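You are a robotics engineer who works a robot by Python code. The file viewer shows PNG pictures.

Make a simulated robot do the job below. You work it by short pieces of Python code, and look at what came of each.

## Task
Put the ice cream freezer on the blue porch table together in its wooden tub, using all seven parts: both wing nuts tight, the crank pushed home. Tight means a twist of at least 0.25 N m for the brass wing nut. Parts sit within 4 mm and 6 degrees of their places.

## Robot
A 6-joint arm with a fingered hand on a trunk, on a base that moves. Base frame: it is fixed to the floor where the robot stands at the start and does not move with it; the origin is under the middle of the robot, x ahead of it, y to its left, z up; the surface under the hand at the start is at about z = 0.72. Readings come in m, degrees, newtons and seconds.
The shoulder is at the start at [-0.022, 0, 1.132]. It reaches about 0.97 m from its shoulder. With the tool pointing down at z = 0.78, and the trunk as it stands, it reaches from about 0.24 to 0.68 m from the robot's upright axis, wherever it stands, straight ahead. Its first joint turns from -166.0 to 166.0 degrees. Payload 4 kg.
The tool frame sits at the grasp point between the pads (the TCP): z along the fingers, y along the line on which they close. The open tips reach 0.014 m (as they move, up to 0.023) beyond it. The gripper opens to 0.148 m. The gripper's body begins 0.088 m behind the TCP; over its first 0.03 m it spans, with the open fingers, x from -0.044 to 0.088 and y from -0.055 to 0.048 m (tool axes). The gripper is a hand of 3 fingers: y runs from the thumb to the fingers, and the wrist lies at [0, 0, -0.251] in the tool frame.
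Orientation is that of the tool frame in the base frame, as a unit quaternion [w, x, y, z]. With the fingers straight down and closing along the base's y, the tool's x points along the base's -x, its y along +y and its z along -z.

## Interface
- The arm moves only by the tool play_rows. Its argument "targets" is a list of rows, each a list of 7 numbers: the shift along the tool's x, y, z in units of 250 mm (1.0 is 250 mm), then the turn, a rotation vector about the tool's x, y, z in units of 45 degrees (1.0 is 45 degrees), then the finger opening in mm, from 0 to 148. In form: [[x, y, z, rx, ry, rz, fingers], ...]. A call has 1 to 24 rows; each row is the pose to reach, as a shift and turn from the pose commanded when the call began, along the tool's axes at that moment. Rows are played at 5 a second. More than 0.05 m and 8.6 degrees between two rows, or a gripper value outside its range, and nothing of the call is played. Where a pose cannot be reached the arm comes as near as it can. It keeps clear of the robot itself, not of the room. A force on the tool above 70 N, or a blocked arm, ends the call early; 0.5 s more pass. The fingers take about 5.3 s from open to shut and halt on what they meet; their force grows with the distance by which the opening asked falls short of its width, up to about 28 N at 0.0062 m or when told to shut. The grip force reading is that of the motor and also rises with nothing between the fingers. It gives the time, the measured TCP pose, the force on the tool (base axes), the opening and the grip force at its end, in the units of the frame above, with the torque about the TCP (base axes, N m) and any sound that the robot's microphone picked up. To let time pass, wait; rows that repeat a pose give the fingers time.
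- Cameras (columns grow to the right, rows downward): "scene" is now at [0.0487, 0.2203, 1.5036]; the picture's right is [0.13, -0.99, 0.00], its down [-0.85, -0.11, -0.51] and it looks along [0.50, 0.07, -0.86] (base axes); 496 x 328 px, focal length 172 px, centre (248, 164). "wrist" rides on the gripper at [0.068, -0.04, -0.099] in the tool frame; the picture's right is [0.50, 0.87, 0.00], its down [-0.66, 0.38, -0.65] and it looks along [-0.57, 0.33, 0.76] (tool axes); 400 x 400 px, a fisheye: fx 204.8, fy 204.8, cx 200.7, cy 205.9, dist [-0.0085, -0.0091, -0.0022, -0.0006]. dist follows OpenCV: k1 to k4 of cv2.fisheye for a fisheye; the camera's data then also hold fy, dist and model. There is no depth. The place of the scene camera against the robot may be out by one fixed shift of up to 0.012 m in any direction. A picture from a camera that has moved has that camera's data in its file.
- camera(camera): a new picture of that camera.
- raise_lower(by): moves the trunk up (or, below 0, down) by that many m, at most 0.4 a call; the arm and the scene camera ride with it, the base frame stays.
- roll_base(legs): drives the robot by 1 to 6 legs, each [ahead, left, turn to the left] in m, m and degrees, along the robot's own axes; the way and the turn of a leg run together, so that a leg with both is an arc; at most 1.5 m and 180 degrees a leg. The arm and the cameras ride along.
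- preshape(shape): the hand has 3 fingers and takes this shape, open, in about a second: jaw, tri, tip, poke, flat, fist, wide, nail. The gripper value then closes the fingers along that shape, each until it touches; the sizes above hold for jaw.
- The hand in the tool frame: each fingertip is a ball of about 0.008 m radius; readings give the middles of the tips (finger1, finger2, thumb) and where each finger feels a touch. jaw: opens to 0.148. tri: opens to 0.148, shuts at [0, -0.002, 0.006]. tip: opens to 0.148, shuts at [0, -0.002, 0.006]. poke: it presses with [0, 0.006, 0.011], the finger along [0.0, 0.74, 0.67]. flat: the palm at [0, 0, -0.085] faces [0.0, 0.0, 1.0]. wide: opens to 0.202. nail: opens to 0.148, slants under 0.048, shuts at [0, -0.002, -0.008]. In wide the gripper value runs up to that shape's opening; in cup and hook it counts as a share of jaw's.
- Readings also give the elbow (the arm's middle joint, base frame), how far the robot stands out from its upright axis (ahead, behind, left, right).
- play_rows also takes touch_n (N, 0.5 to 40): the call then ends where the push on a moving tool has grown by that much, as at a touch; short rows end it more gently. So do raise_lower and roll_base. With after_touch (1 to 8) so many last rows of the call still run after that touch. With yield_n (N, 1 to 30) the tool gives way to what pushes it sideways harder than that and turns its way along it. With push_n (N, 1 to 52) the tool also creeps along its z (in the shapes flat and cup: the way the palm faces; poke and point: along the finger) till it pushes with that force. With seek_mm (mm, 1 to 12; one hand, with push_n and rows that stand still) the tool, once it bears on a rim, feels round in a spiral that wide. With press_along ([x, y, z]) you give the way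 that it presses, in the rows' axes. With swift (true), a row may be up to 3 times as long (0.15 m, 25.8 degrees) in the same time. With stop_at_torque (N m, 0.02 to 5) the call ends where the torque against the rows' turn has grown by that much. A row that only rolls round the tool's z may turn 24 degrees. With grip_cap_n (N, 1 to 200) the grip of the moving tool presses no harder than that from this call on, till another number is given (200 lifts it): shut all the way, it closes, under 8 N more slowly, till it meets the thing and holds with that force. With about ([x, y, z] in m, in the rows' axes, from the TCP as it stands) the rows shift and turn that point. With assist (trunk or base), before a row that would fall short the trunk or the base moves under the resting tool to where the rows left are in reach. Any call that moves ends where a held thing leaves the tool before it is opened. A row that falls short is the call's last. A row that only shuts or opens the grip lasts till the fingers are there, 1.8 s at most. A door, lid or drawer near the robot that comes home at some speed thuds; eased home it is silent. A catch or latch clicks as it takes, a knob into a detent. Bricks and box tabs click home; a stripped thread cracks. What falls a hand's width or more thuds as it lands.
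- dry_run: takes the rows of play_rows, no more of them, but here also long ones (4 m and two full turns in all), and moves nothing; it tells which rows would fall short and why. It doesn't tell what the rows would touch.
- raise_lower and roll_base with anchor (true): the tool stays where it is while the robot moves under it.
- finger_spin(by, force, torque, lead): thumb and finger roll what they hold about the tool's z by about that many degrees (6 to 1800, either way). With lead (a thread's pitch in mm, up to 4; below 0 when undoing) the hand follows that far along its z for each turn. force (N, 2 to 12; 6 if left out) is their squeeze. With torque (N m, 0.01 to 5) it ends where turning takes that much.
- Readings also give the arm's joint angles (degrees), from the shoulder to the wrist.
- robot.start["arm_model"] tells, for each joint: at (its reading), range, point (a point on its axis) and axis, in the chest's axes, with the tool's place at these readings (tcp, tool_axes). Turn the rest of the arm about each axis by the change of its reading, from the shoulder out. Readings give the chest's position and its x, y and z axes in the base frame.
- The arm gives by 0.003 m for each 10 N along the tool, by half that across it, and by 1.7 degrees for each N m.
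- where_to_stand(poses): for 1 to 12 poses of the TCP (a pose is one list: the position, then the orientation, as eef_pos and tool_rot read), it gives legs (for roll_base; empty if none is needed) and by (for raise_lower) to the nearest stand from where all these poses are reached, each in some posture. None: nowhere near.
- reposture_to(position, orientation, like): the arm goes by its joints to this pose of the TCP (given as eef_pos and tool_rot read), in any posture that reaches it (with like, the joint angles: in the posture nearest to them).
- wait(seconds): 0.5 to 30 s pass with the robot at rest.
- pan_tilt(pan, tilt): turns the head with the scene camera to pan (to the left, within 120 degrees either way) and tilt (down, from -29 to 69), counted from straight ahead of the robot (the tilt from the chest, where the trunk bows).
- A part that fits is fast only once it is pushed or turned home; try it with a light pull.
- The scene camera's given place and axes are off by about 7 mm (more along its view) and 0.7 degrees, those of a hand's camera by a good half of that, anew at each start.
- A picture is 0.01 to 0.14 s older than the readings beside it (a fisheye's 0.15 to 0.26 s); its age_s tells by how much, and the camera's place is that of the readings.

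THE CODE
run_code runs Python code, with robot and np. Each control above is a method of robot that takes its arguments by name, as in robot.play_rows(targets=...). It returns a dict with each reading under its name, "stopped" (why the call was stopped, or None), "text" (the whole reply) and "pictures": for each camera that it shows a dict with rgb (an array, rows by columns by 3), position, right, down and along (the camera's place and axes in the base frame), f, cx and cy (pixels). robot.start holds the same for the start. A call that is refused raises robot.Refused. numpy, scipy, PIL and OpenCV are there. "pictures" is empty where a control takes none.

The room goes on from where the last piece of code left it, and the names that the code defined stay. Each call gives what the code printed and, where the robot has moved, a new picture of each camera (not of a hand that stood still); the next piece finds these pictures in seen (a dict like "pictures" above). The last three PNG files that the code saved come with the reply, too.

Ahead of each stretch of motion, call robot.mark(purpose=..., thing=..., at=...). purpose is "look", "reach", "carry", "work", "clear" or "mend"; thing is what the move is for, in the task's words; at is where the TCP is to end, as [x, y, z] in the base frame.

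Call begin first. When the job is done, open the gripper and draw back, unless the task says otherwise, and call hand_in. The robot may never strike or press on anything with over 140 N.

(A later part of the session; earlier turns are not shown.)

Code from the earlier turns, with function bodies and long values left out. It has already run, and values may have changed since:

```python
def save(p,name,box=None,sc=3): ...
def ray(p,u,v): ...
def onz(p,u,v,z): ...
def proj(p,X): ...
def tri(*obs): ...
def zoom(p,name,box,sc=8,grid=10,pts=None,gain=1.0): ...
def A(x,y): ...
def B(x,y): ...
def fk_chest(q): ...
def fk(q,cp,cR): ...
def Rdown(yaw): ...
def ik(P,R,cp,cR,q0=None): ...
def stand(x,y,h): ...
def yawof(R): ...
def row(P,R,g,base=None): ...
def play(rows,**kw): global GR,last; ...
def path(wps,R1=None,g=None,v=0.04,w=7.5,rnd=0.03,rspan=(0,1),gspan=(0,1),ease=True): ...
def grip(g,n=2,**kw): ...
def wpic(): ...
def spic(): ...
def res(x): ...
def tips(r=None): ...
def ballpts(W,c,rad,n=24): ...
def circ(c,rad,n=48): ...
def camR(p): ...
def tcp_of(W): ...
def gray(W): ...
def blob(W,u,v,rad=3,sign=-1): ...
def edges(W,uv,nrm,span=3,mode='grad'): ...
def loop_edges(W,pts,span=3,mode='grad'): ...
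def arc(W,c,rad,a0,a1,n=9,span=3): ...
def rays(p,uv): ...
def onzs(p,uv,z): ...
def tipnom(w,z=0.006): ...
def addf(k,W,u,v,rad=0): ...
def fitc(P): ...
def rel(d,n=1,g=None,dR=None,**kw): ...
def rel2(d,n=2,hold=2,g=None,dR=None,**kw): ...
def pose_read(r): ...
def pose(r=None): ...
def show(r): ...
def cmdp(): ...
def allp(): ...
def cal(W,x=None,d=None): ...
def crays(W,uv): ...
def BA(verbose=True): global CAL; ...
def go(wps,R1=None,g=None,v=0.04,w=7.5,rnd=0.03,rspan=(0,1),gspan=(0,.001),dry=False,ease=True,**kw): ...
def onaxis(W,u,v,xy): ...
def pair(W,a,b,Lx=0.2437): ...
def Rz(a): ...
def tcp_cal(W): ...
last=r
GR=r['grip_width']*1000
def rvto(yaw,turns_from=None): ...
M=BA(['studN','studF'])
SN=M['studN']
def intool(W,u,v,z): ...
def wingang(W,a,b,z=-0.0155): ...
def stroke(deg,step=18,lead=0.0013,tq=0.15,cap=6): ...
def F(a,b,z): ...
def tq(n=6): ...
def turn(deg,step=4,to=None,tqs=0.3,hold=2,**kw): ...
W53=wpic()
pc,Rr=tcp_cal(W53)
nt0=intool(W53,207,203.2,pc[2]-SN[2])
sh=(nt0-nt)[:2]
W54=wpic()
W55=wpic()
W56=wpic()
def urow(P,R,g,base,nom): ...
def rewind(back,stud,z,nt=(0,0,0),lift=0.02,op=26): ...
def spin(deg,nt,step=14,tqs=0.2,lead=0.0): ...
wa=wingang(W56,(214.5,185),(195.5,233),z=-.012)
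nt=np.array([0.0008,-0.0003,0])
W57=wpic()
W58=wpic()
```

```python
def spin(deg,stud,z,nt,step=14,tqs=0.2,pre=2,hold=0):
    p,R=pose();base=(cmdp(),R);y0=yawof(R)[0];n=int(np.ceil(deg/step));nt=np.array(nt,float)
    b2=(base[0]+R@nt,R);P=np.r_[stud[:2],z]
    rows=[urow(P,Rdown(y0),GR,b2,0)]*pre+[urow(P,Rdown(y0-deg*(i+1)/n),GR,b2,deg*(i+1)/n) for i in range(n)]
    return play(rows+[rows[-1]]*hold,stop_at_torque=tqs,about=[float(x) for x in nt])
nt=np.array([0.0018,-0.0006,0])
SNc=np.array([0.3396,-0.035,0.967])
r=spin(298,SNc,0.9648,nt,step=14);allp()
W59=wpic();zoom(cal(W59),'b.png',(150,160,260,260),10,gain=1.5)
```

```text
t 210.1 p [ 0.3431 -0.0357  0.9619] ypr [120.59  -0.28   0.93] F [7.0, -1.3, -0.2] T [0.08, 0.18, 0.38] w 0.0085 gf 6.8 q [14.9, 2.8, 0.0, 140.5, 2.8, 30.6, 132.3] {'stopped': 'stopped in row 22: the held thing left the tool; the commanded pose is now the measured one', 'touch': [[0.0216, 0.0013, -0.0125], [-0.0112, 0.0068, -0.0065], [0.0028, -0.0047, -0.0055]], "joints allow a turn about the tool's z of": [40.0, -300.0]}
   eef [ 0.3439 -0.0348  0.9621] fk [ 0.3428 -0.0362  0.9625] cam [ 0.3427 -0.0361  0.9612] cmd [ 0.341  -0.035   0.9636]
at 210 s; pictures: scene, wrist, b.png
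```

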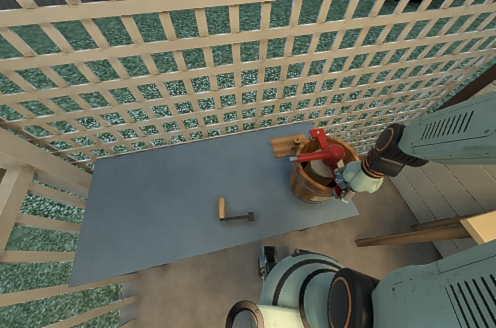

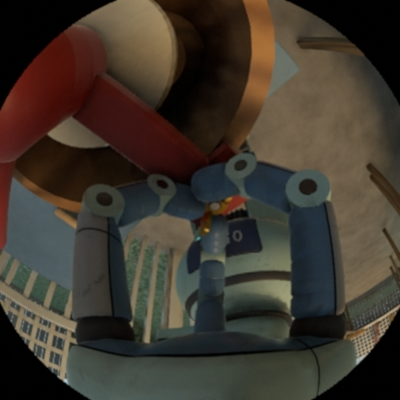

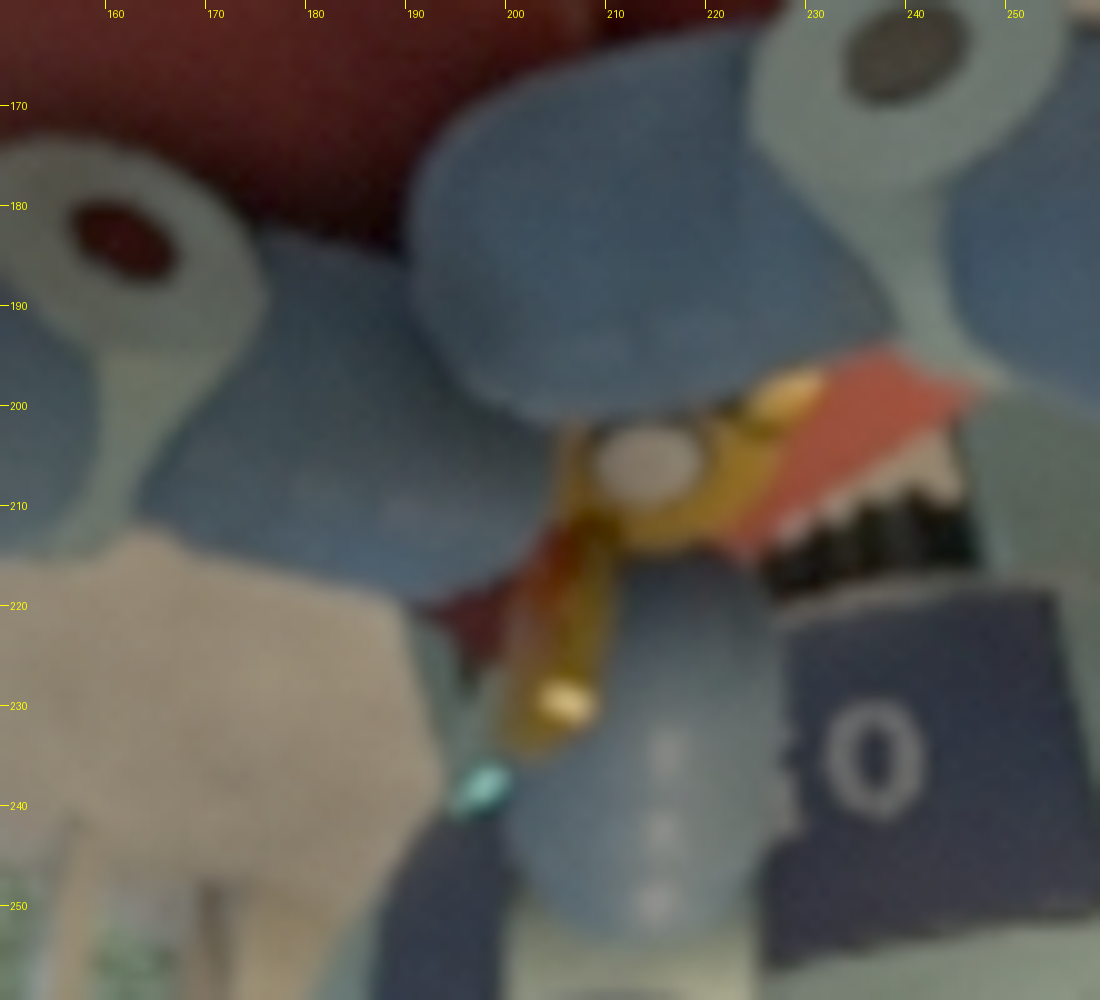

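```python
print(last['text'])
robot.mark(purpose="mend",thing="wing nut",at=[0.341,-0.035,0.99])
rows=[[0,0,0,0,0,-a/45,g] for a,g in[(10,14),(20,20),(30,26),(40,30),(48,34),(48,34)]]
r=play(rows)
W60=wpic()
p,R=pose()
r=go([[p[0],p[1],0.992]],Rdown(yawof(R)[0]),v=0.012)
W61=wpic();S61=spic()
zoom(cal(W60),'a.png',(150,160,260,260),8,gain=1.5);zoom(cal(W61),'b.png',(0,0,400,300),4,grid=20,gain=1.3,pts=np.vstack([circ(M['tub'][:3],M['tub'][3],72),[SN,M['studF']]]));zoom(S61,'c.png',(270,100,400,220),8)
```

```text
t: 210.1
eef_pos: [0.3439, -0.0348, 0.9621]
tool_rot: [0.006, 0.869, -0.495, -0.006]
wrist_force: [7.0, -1.3, -0.2]
ft_torque: [0.08, 0.18, 0.38]
grip_width: 0.0085
grip_force: 6.8
shape: nail
fingertips: [[0.0143, -0.0091, -0.0119], [-0.011, 0.0124, -0.0073], [-0.0002, -0.0102, -0.0112]]
touch: [[0.0216, 0.0013, -0.0125], [-0.0112, 0.0068, -0.0065], [0.0028, -0.0047, -0.0055]]
joint angles: [14.9, 2.8, 0.0, 140.5, 2.8, 30.6, 132.3]
elbow: [0.1517, 0.0252, 1.4947]
joints allow a turn about the tool's z of: [40.0, -300.0]
trunk travel left (down, up): [-0.281, 0.036]
robot x, y, heading: [0.0721, 0.0383, 0.2]
stands out: [0.369, 0.273, 0.335, 0.26]
chest position: [0.021, 0.0399, 1.1358]
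chest axes: [[0.992, 0.0009, -0.126], [-0.0009, 1.0, 0.0001], [0.126, 0.0, 0.992]]
head pan, tilt: [5.0, 62.0]
stopped in row 22: the held thing left the tool; the commanded pose is now the measured one
t 212.6 p [ 0.3418 -0.0358  0.9634] ypr [167.98  -0.52   0.11] F [-0.3, -0.1, 0.1] T [0.02, 0.0, 0.04] w 0.0367 gf 0.1 q [15.1, 2.3, 0.0, 141.0, 3.4, 30.2, 84.1] {'stopped': None, 'touch': [[0.0175, 0.0169, -0.0105], None, None], "joints allow a turn about the tool's z of": [80.0, -250.0]}
t 214.1 p [ 0.3428 -0.0375  0.9915] ypr [167.87  -0.09   0.31] F [-0.7, -0.3, 0.0] T [-0.01, -0.01, -0.02] w 0.0342 gf 0.0 q [15.5, -1.9, 0.0, 139.6, 2.8, 35.5, 84.5] {'stopped': None, "joints allow a turn about the tool's z of": [80.0, -250.0]}
at 214 s; pictures: scene, wrist, a.png, b.png, c.png
```

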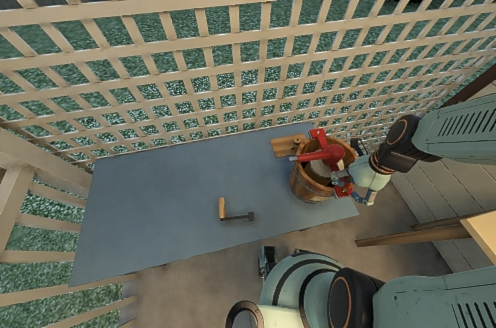

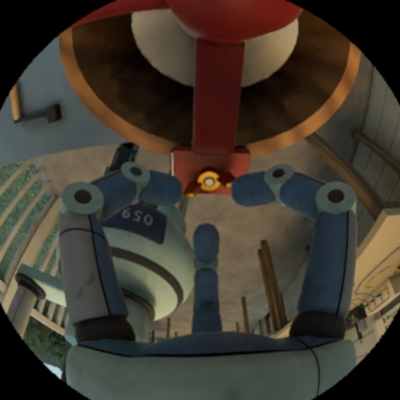

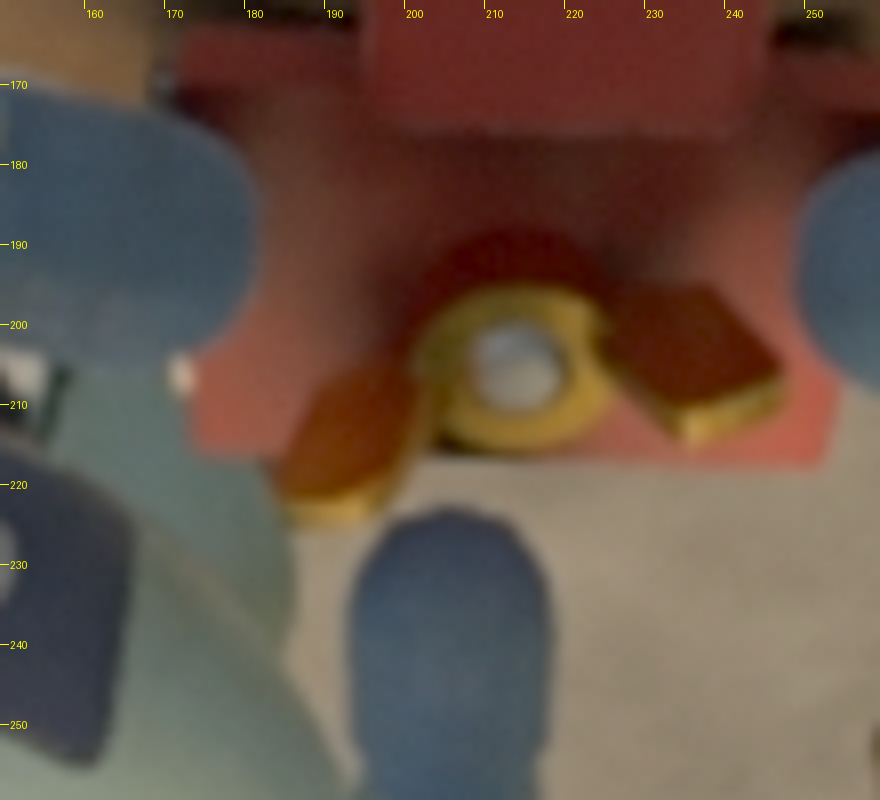

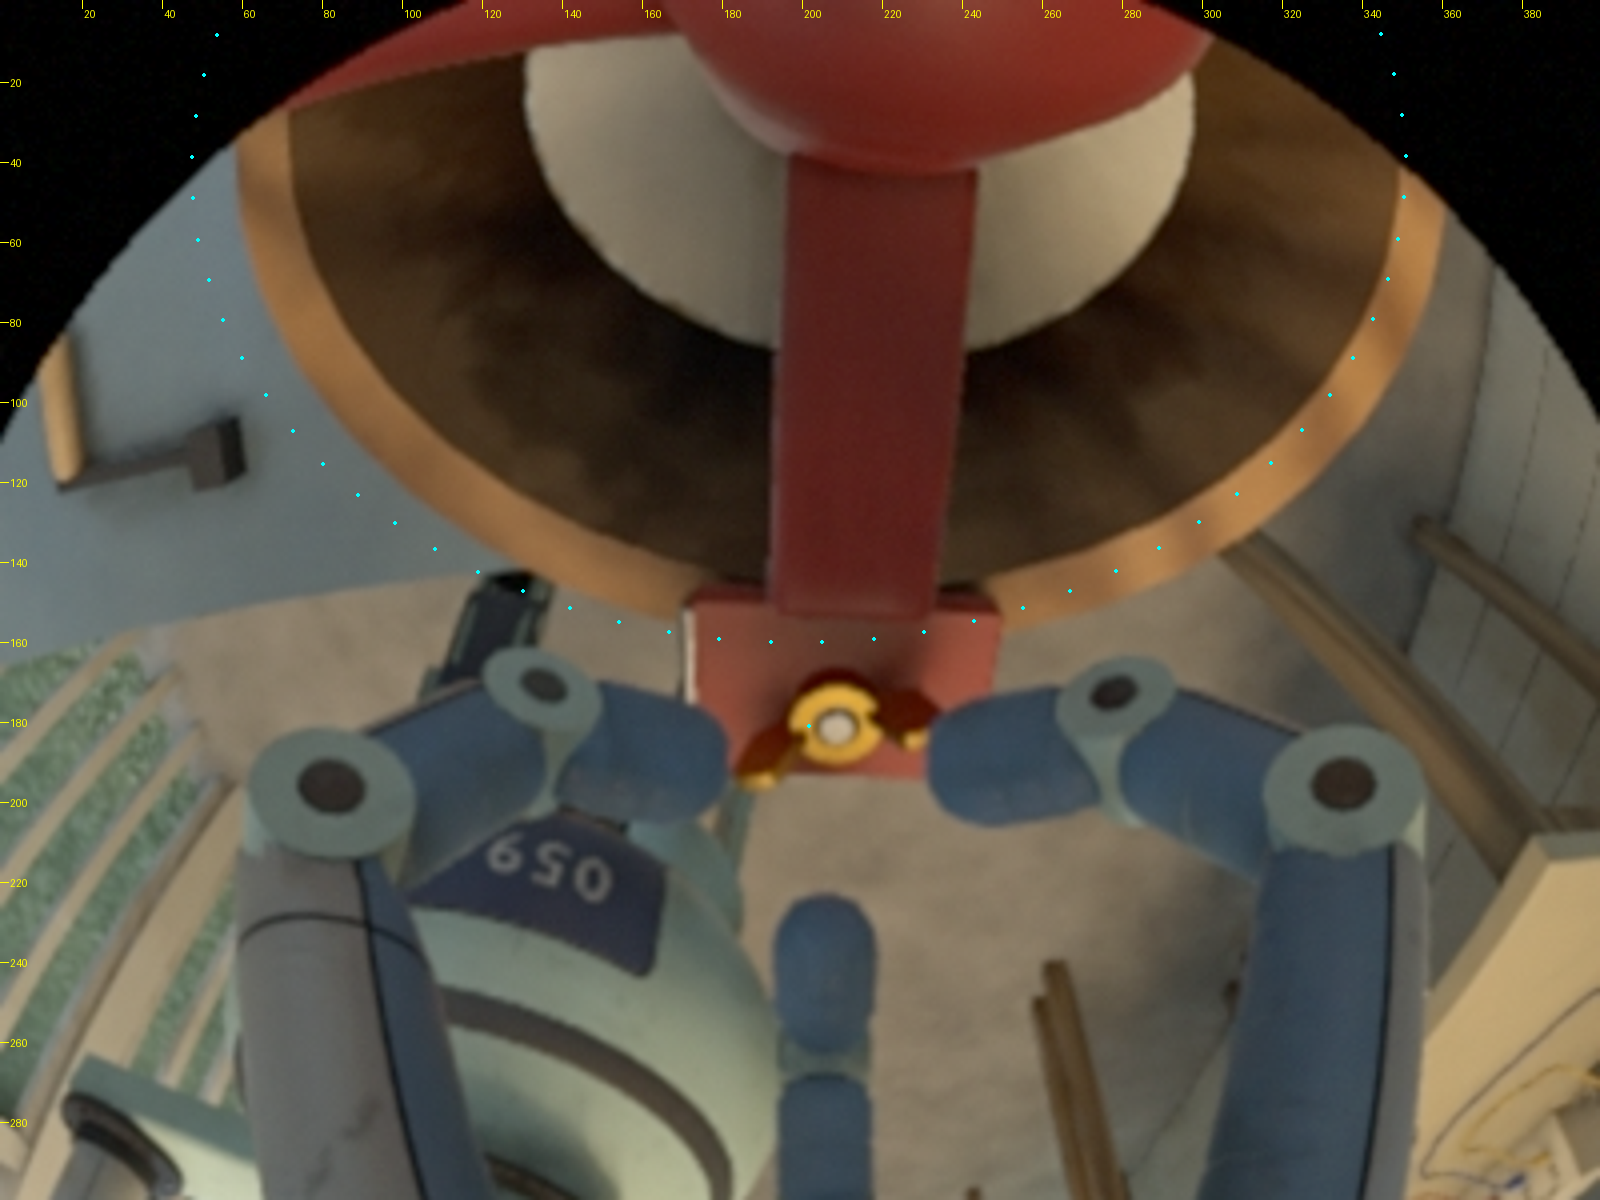

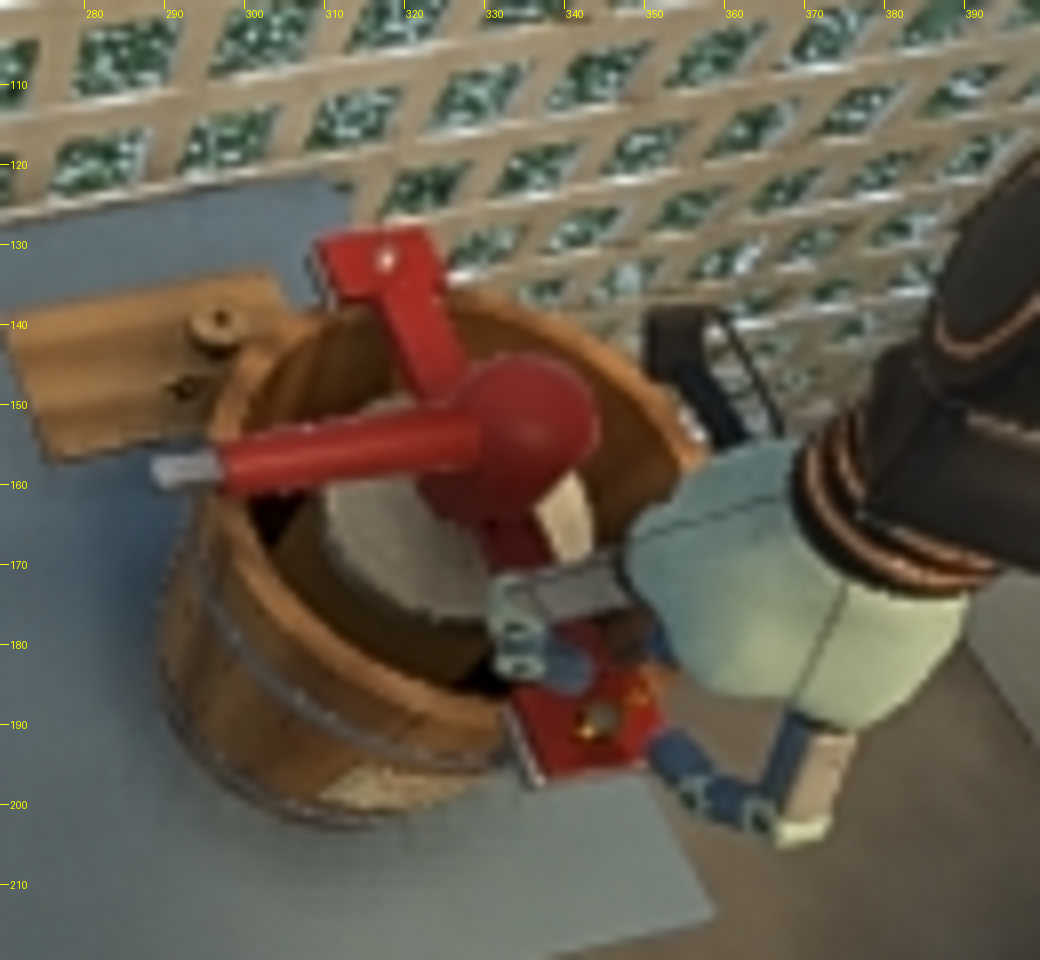

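```python
def wing_az(W,a,b,z=.974):
    d=onz(cal(W),*a,z)-onz(cal(W),*b,z);return np.degrees(np.arctan2(d[1],d[0]))%180
print(wing_az(W60,(247,207),(185,222)),wing_az(W61,(235,181),(184,193)))
c=cal(W59);d=onz(c,202,233,.973)-onz(c,214.3,206,.967);print(np.degrees(np.arctan2(d[1],d[0]))%180)
SN2=onz(cal(W61),208.7,181.5,.967);print(SN2,onz(cal(W60),214.3,205.6,.967))
NB=M['nutB']
robot.mark(purpose="reach",thing="second wing nut",at=[NB[0],NB[1],0.728])
r=go([[0.345,-0.036,1.075],[0.62,0.055,1.07],[NB[0]+.014,NB[1]+.006,1.01]],Rdown(108.5),g=32,v=0.033,rspan=(.2,.9),rnd=.015)
W62=wpic();zoom(cal(W62),'a.png',(0,0,400,300),4,grid=20,gain=1.3,pts=[NB,[.577,.024,.967]])
```

```text
126.51021882231917 123.8989026529223
127.50346008251513
[ 0.3406 -0.0403  0.967 ] [ 0.3416 -0.0413  0.967 ]
t 217.8 p [0.6616 0.0736 1.0089] ypr [108.48  -0.02   0.03] F [-0.2, -0.3, -1.1] T [-0.02, 0.0, 0.0] w 0.0327 gf 0.0 q [-3.2, 36.1, 0.0, 73.0, -0.4, 63.7, 165.0] {'stopped': None, "joints allow a turn about the tool's z of": [0.0, -330.0]}
at 218 s; pictures: scene, wrist, a.png
```

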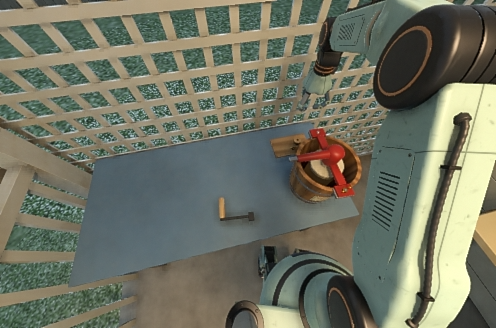

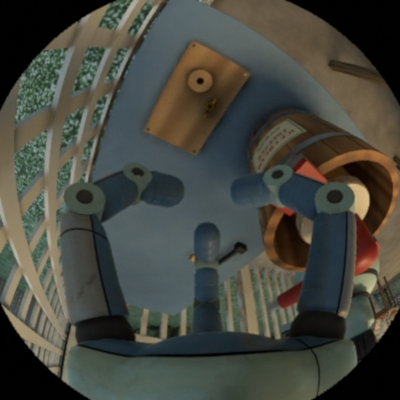

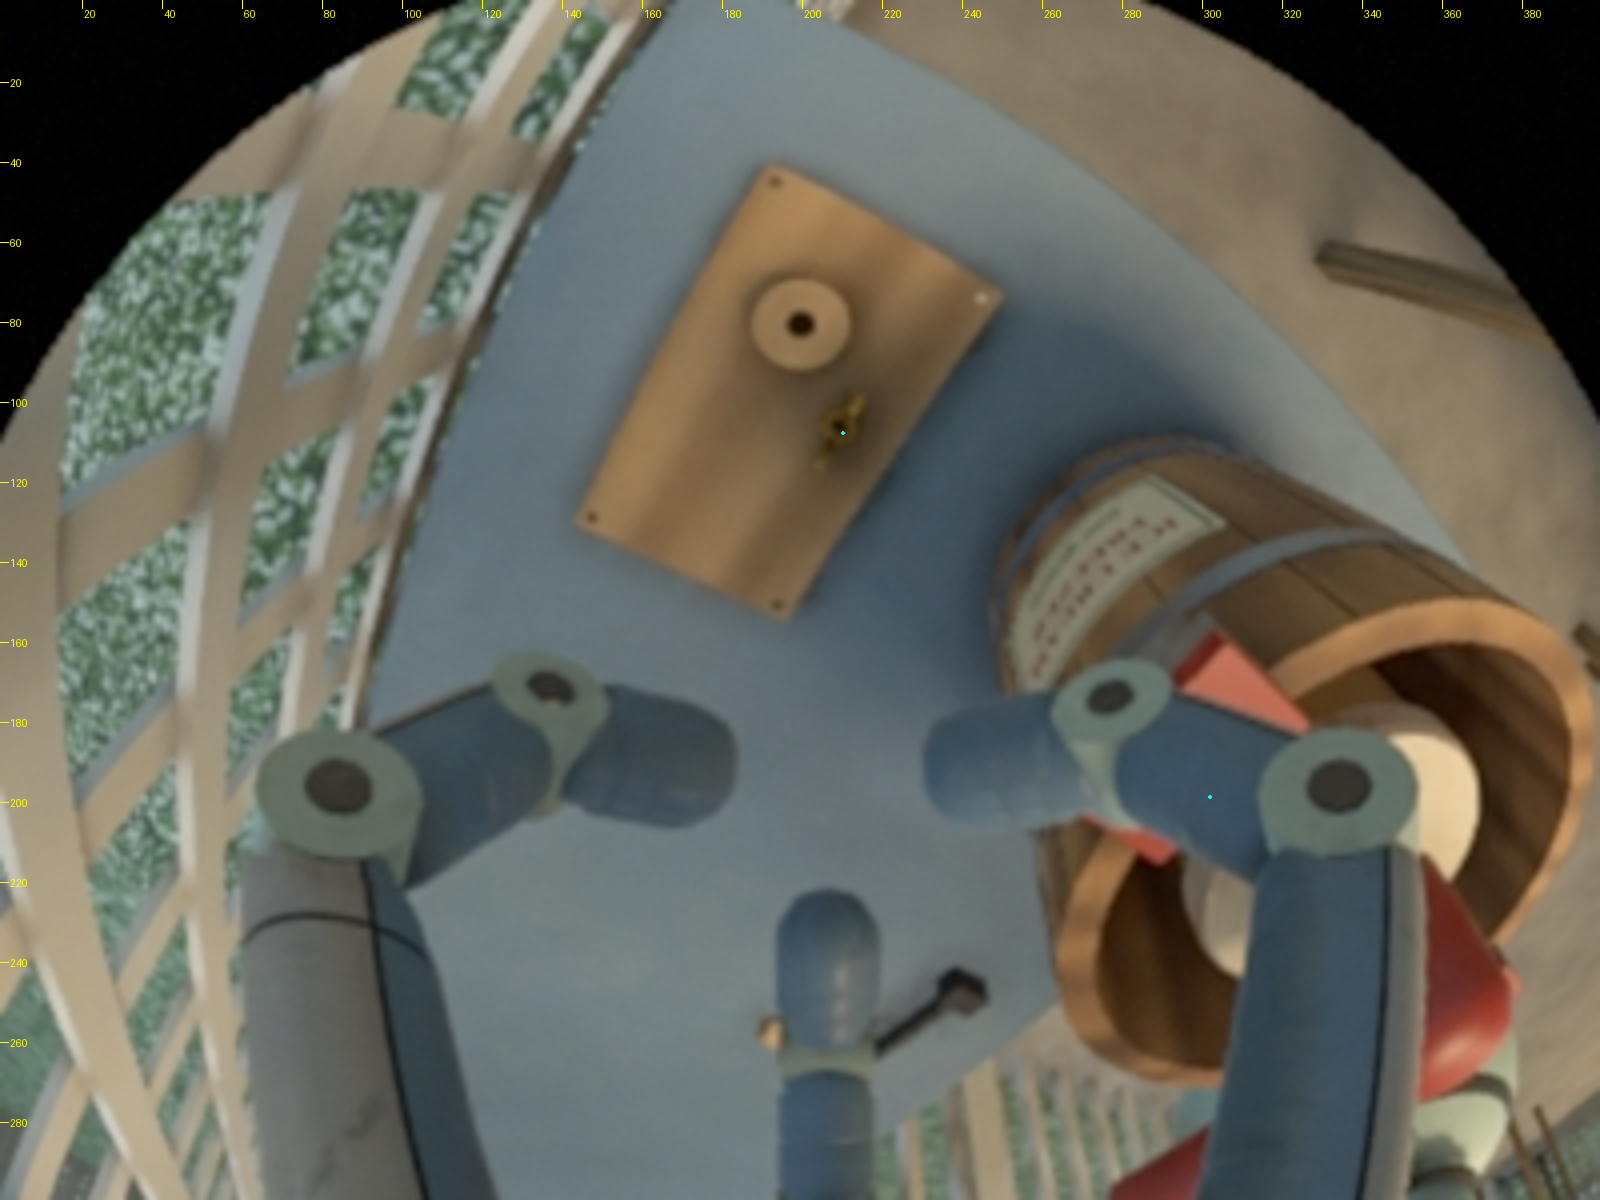

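```python
c=cal(W62);print(onz(c,305,159,.957),onz(c,288,215.5,.957))
r=go([[NB[0]+.010,NB[1]+.004,0.86],[NB[0]+.002,NB[1],0.80]],Rdown(108.5),v=0.028)
r=go([[NB[0]+.001,NB[1]-.001,0.765]],Rdown(108.5),v=0.005,touch_n=3,ease=False);allp()
W63=wpic();S63=spic();zoom(cal(W63),'a.png',(140,110,270,240),8,pts=[NB],gain=1.5);zoom(S63,'b.png',(250,70,370,190),8)
```

```text
[0.6076 0.0023 0.957 ] [0.5556 0.0467 0.957 ]
t 220.2 p [0.65   0.0671 0.7992] ypr [108.53   0.01  -0.07] F [-0.8, -0.1, -0.2] T [0.04, 0.0, -0.02] w 0.0327 gf 0.1 q [-2.5, 52.9, 0.0, 78.9, -0.4, 40.9, 164.3] {'stopped': None, "joints allow a turn about the tool's z of": [0.0, -330.0]}
t 222.1 p [0.6477 0.0647 0.7659] ypr [108.5    0.02  -0.01] F [-0.4, -0.4, 0.0] T [0.0, 0.02, 0.0] w 0.0327 gf 0.0 q [-2.3, 56.5, 0.0, 77.9, -0.4, 38.4, 164.2] {'stopped': None, "joints allow a turn about the tool's z of": [0.0, -330.0]}
   eef [0.6484 0.065  0.7661] fk [0.6479 0.0642 0.7661] cam [0.6469 0.0648 0.7655] cmd [0.6489 0.0657 0.7655]
at 222 s; pictures: scene, wrist, a.png, b.png
```

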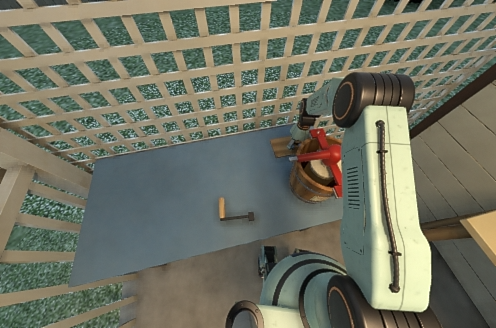

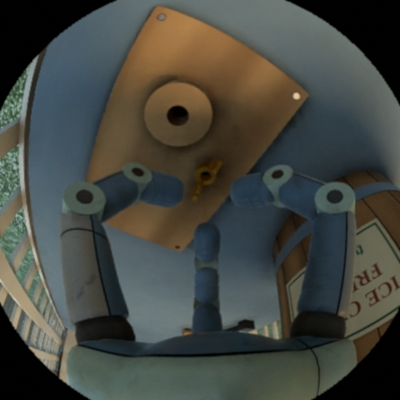

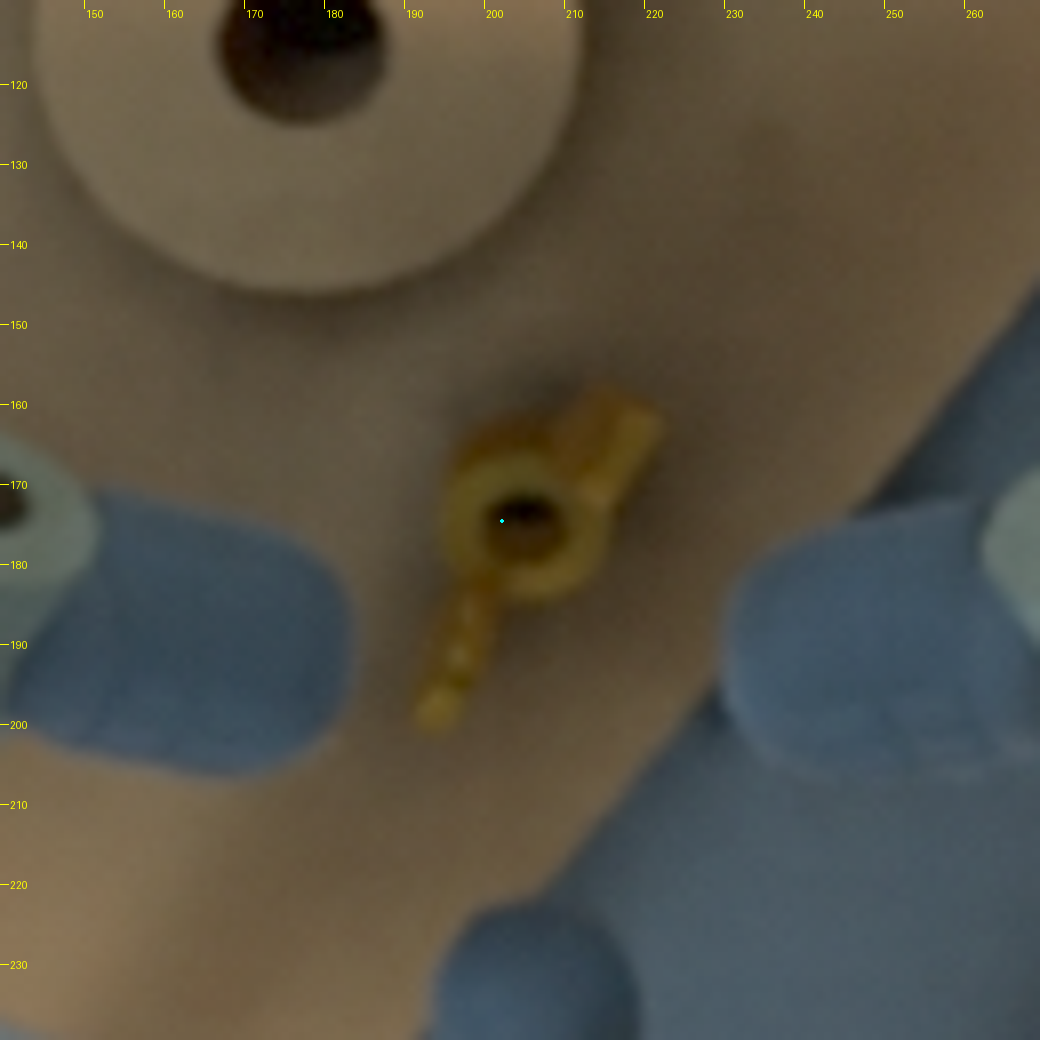

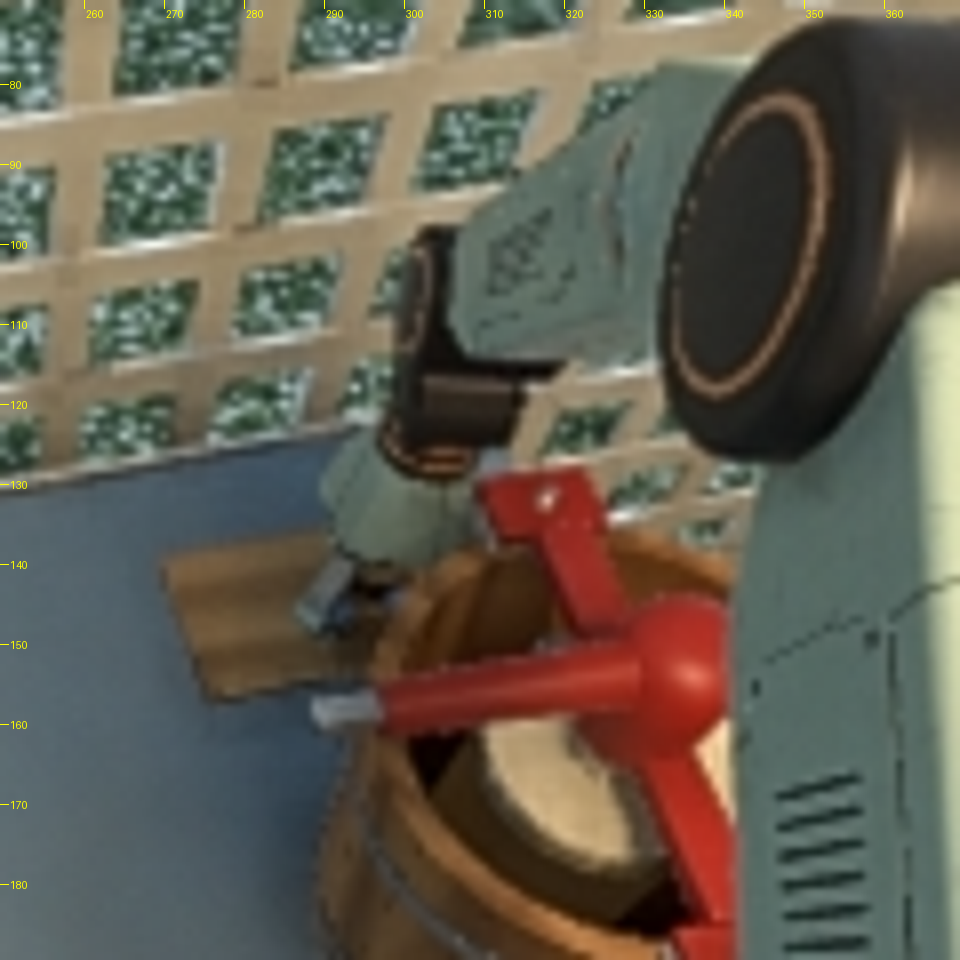

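```python
c=cal(W63);h=onz(c,205,175.5,.7344);print(h,wing_az(W63,(220,162),(193.7,198),.7415))
pc,Rr=tcp_cal(W63);d=h-(pc+Rr@[0,-0.001,0]);print(d)
p,R=pose();R1=Rdown(wing_az(W63,(220,162),(193.7,198),.7415))
zs=[.004,.009,.014,.019,.024,.028,.031,.034,.036,.038,.040,.042,.044,.046]
rows=[row(p+[d[0]*min(1,(i+1)/2),d[1]*min(1,(i+1)/2),-z],R1,GR) for i,z in enumerate(zs)]
r=play(rows,touch_n=2.5);allp()
W64=wpic();zoom(cal(W64),'a.png',(140,130,270,260),7,pts=[h],gain=1.5)
if pose()[0][2]<0.7305:
    r=grip(0,3,grip_cap_n=5,push_n=3);print(r['fingertips'])
    robot.mark(purpose="carry",thing="second wing nut",at=[0.577,0.023,0.965])
    r=rel([0,0,0.04],5)
    W65=wpic();zoom(cal(W65),'b.png',(140,130,270,260),8,gain=1.5)
```

```text
[0.6461 0.0656 0.7344] 107.8029132073894
[-0.0017  0.0005 -0.0311]
t 225.0 p [0.6477 0.065  0.7274] ypr [107.98   0.02  -0.06] F [-0.3, -1.0, 1.9] T [-0.03, -0.03, 0.02] w 0.0329 gf 0.1 q [-2.3, 61.1, 0.0, 75.6, -0.5, 36.0, 164.7] {'stopped': "stopped in row 12: the force on the tool changed by as much as was asked; the commanded pose now lies on the row's line, as far along as the tool got", 'touch': [None, None, [0.0001, -0.0241, 0.0002]], "joints allow a turn about the tool's z of": [0.0, -330.0]}
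   eef [0.6467 0.0653 0.7273] fk [0.6476 0.0642 0.7279] cam [0.6489 0.0654 0.7269] cmd [0.6471 0.0664 0.7267]
t 226.8 p [0.6472 0.0654 0.7263] ypr [107.98   0.05  -0.1 ] F [0.0, -0.4, 2.1] T [-0.01, -0.02, 0.01] w 0.0153 gf 4.8 q [-2.3, 61.3, 0.0, 75.4, -0.5, 35.9, 164.7] {'stopped': None, 'mean force': [0.28, 0.22, 1.22], 'touch': [[0.0083, 0.0046, -0.0074], [-0.0077, 0.004, -0.0077], [0.0003, -0.0103, -0.0071]], "joints allow a turn about the tool's z of": [0.0, -330.0]}
[[0.0116, 0.0076, -0.0085], [-0.0112, 0.0071, -0.0097], [-0.0001, -0.016, -0.0092]]
t 228.2 p [0.6476 0.0661 0.765 ] ypr [107.99   0.01  -0.05] F [0.3, 0.4, -0.7] T [0.03, 0.01, 0.0] w 0.0149 gf 4.9 q [-2.4, 56.6, 0.0, 78.0, -0.5, 38.1, 164.8] {'stopped': None, 'touch': [[0.0071, 0.0033, -0.0093], [-0.0071, 0.0021, -0.009], [-0.0001, -0.0098, -0.0092]], "joints allow a turn about the tool's z of": [0.0, -330.0]}
at 228 s; pictures: scene, wrist, a.png, b.png
```

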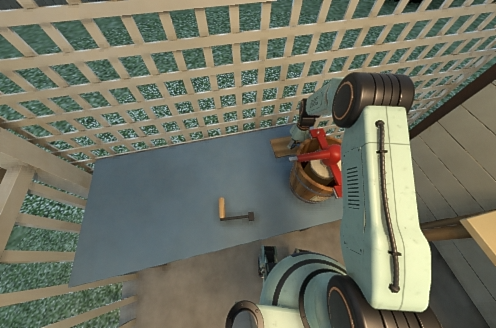

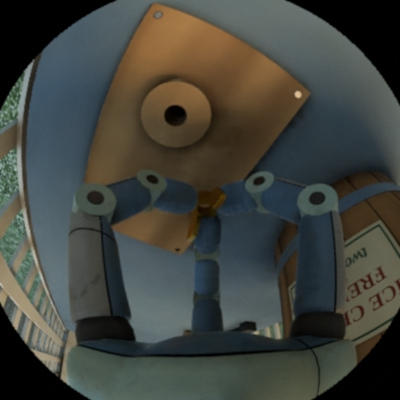

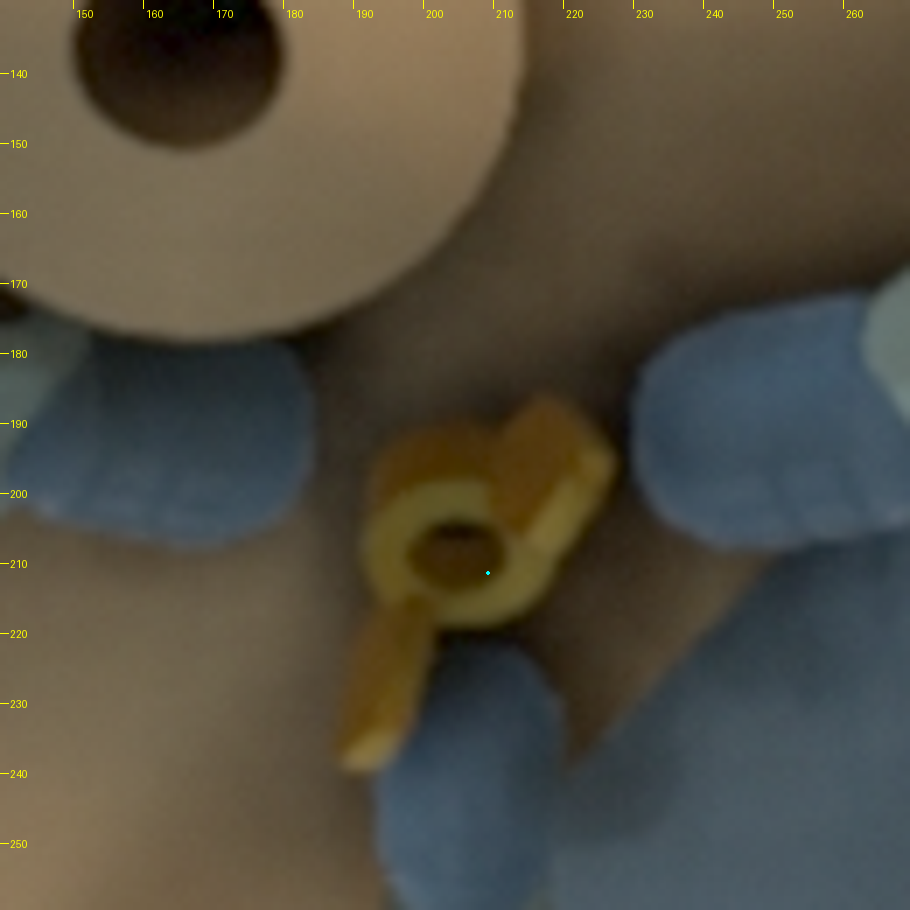

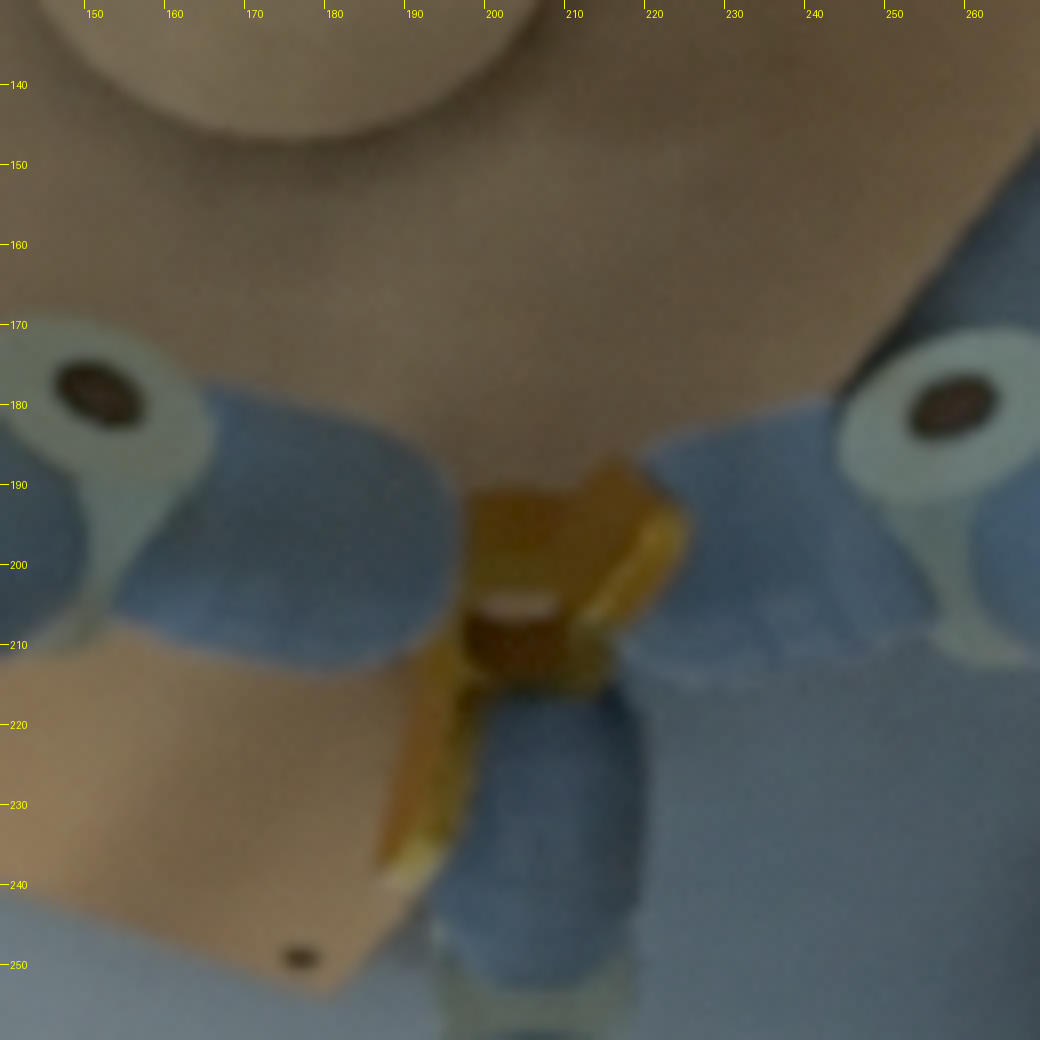

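```python
r=go([[0.657,0.07,0.86],[0.66,0.072,1.01],[0.577,0.024,1.005],[0.577,0.024,0.997]],Rdown(108+62),v=0.03,w=8.2,rspan=(.7,1),rnd=.012)
W66=wpic()
n=12;r=play([[0,0,0,0,0,-262*(i+1)/n/45,GR] for i in range(n)]);allp()
W67=wpic()
zoom(cal(W66),'a.png',(140,130,270,260),8,gain=1.3,pts=[[.577,.024,.967]]);zoom(cal(W67),'b.png',(140,130,270,260),8,gain=1.3,pts=[[.577,.024,.967]])
```

```text
t 232.1 p [0.5772 0.023  0.9973] ypr [169.86   0.06   0.01] F [-0.8, -0.1, -0.1] T [0.0, 0.0, 0.03] w 0.0139 gf 4.2 q [1.9, 24.7, 0.0, 96.0, 0.3, 52.1, 98.1] {'stopped': None, 'touch': [[0.0073, 0.0017, -0.0092], [-0.0081, 0.0018, -0.0081], [-0.0002, -0.0101, -0.0087]], "joints allow a turn about the tool's z of": [70.0, -270.0]}
t 235.0 p [0.5776 0.023  0.9974] ypr [71.68 -0.03  0.13] F [0.4, -0.9, -0.2] T [0.01, -0.02, 0.02] w 0.0142 gf 4.5 q [2.0, 24.8, 0.0, 95.7, 0.4, 52.4, -163.9] {'stopped': None, 'touch': [[0.0088, 0.002, -0.0093], [-0.0083, 0.0029, -0.0087], [-0.0008, -0.0105, -0.0084]], "joints allow a turn about the tool's z of": [330.0, 0.0]}
   eef [0.5779 0.0229 0.9975] fk [0.578  0.0222 0.9976] cam [0.5769 0.024  0.9972] cmd [0.5774 0.0235 0.997 ]
at 235 s; pictures: scene, wrist, a.png, b.png
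```

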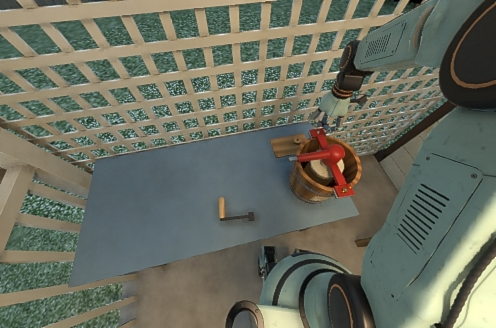

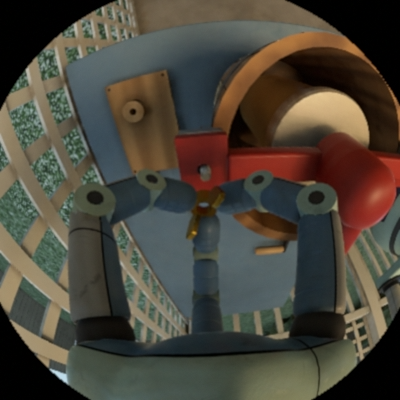

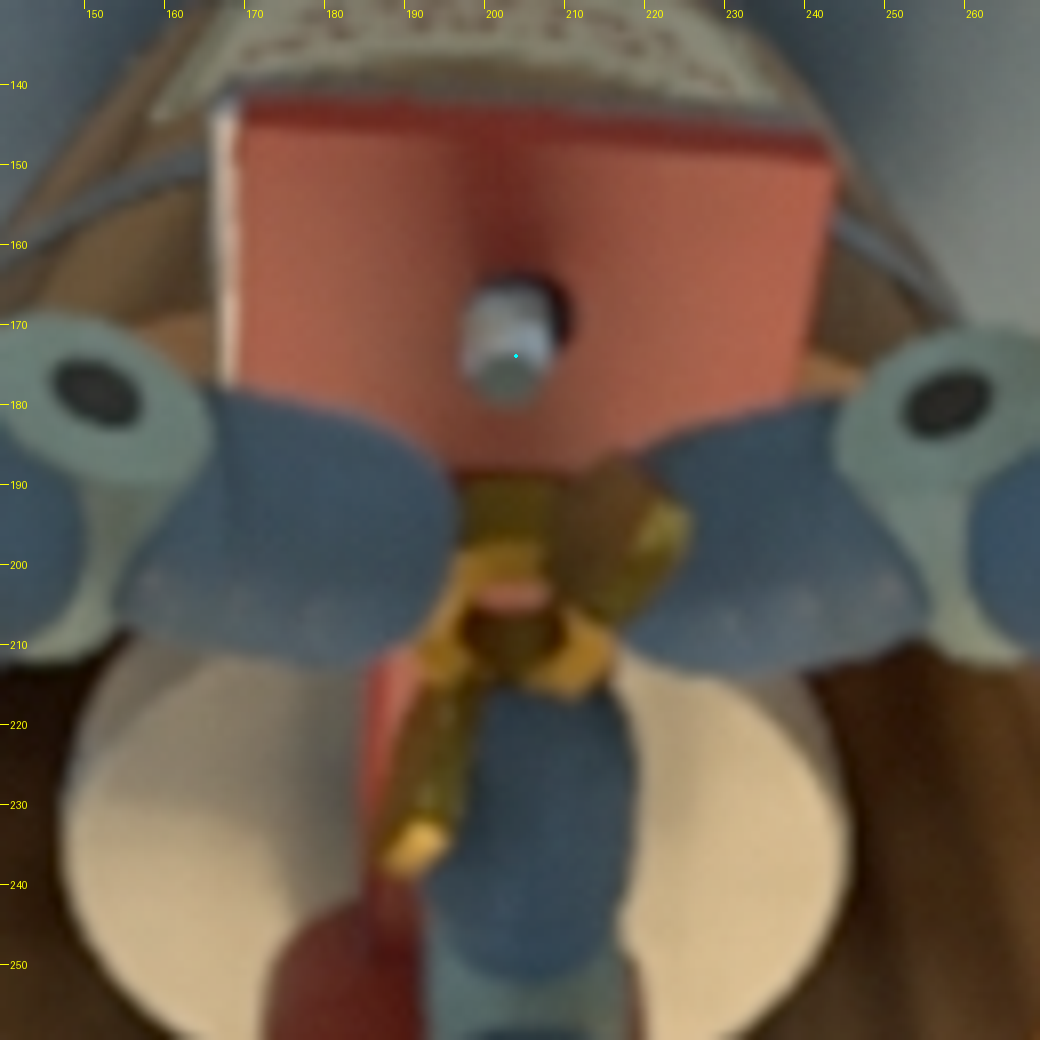

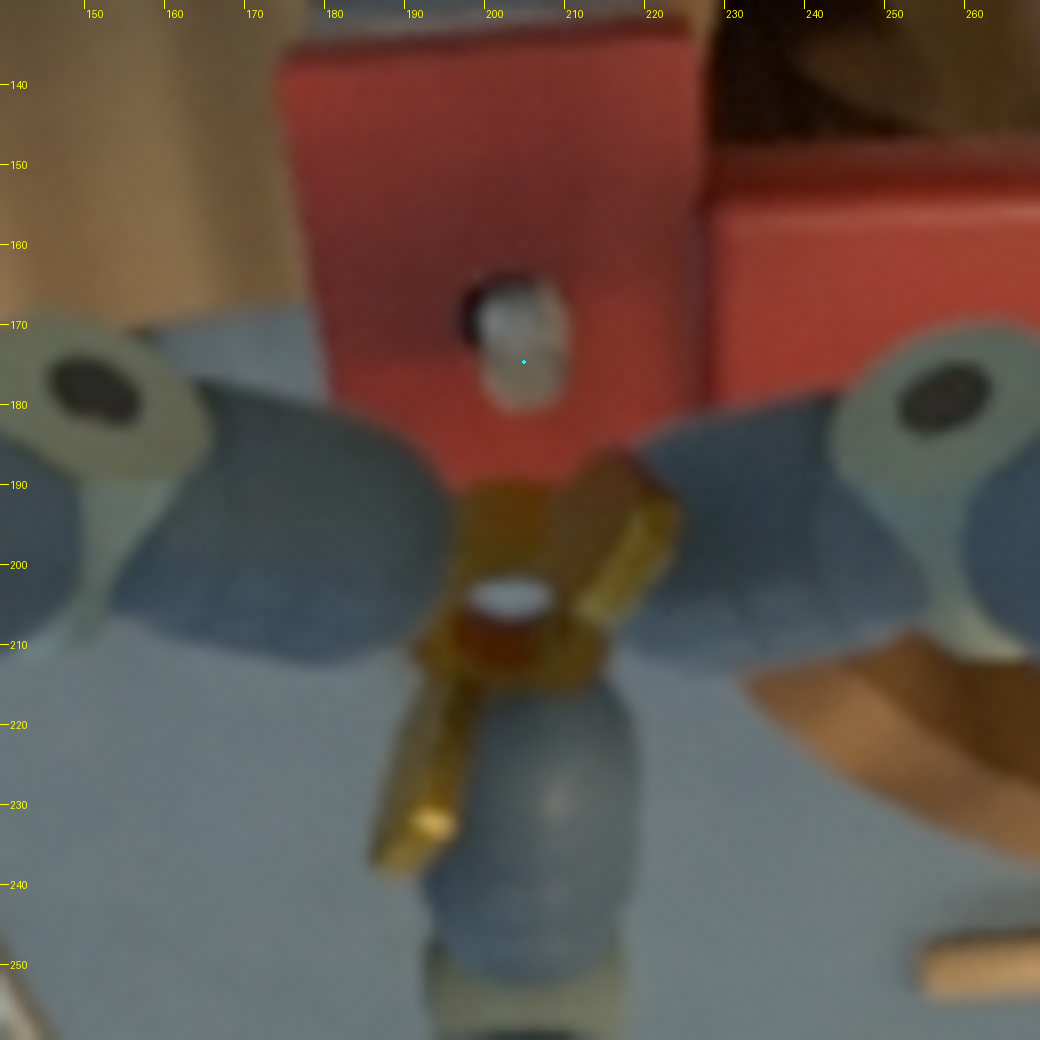

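```python
SF,e=tri((cal(W66),203.2,176.8),(cal(W67),205.2,177.2));print(SF,e,onz(cal(W66),203.2,176.8,.968),onz(cal(W67),205.2,177.2,.968))
SF=onz(cal(W67),205.2,177.2,(SF[2]+.967)/2)
nt=intool(W67,203.2,208,-.0078);pc,Rr=tcp_cal(W67);d=SF-(pc+Rr@nt);print(SF,nt,d)
p,R=pose()
rows=[row(p+[d[0],d[1],-z],Rdown(72),GR) for z in (.005,.011,.017,.021)]
r=play(rows);allp()
W68=wpic();pc,Rr=tcp_cal(W68);zoom(cal(W68),'a.png',(170,160,240,230),14,gain=1.3,pts=[pc+Rr@nt,np.r_[(pc+Rr@nt)[:2],SF[2]],np.r_[(pc+Rr@nt)[:2],SF[2]-.0095]])
```

```text
[0.5766 0.0244 0.9701] [0.0003, 0.0003] [0.5751 0.024  0.968 ] [0.5765 0.0255 0.968 ]
[0.5766 0.0252 0.9685] [-0.0003 -0.002  -0.0078] [-0.0023  0.0015 -0.0364]
t 236.3 p [0.5761 0.0254 0.9756] ypr [72.3   0.02  0.24] F [0.2, -1.7, 0.2] T [0.03, 0.0, -0.01] w 0.0142 gf 5.3 q [1.7, 26.4, 0.0, 97.1, 0.3, 49.6, -164.2] {'stopped': None, 'touch': [[0.0084, 0.0016, -0.0092], [-0.0076, 0.002, -0.0089], [0.0001, -0.01, -0.0101]], "joints allow a turn about the tool's z of": [330.0, 0.0]}
   eef [0.5772 0.0263 0.976 ] fk [0.5756 0.0245 0.9758] cam [0.5755 0.0253 0.9751] cmd [0.575  0.0251 0.9757]
at 236 s; pictures: scene, wrist, a.png
```

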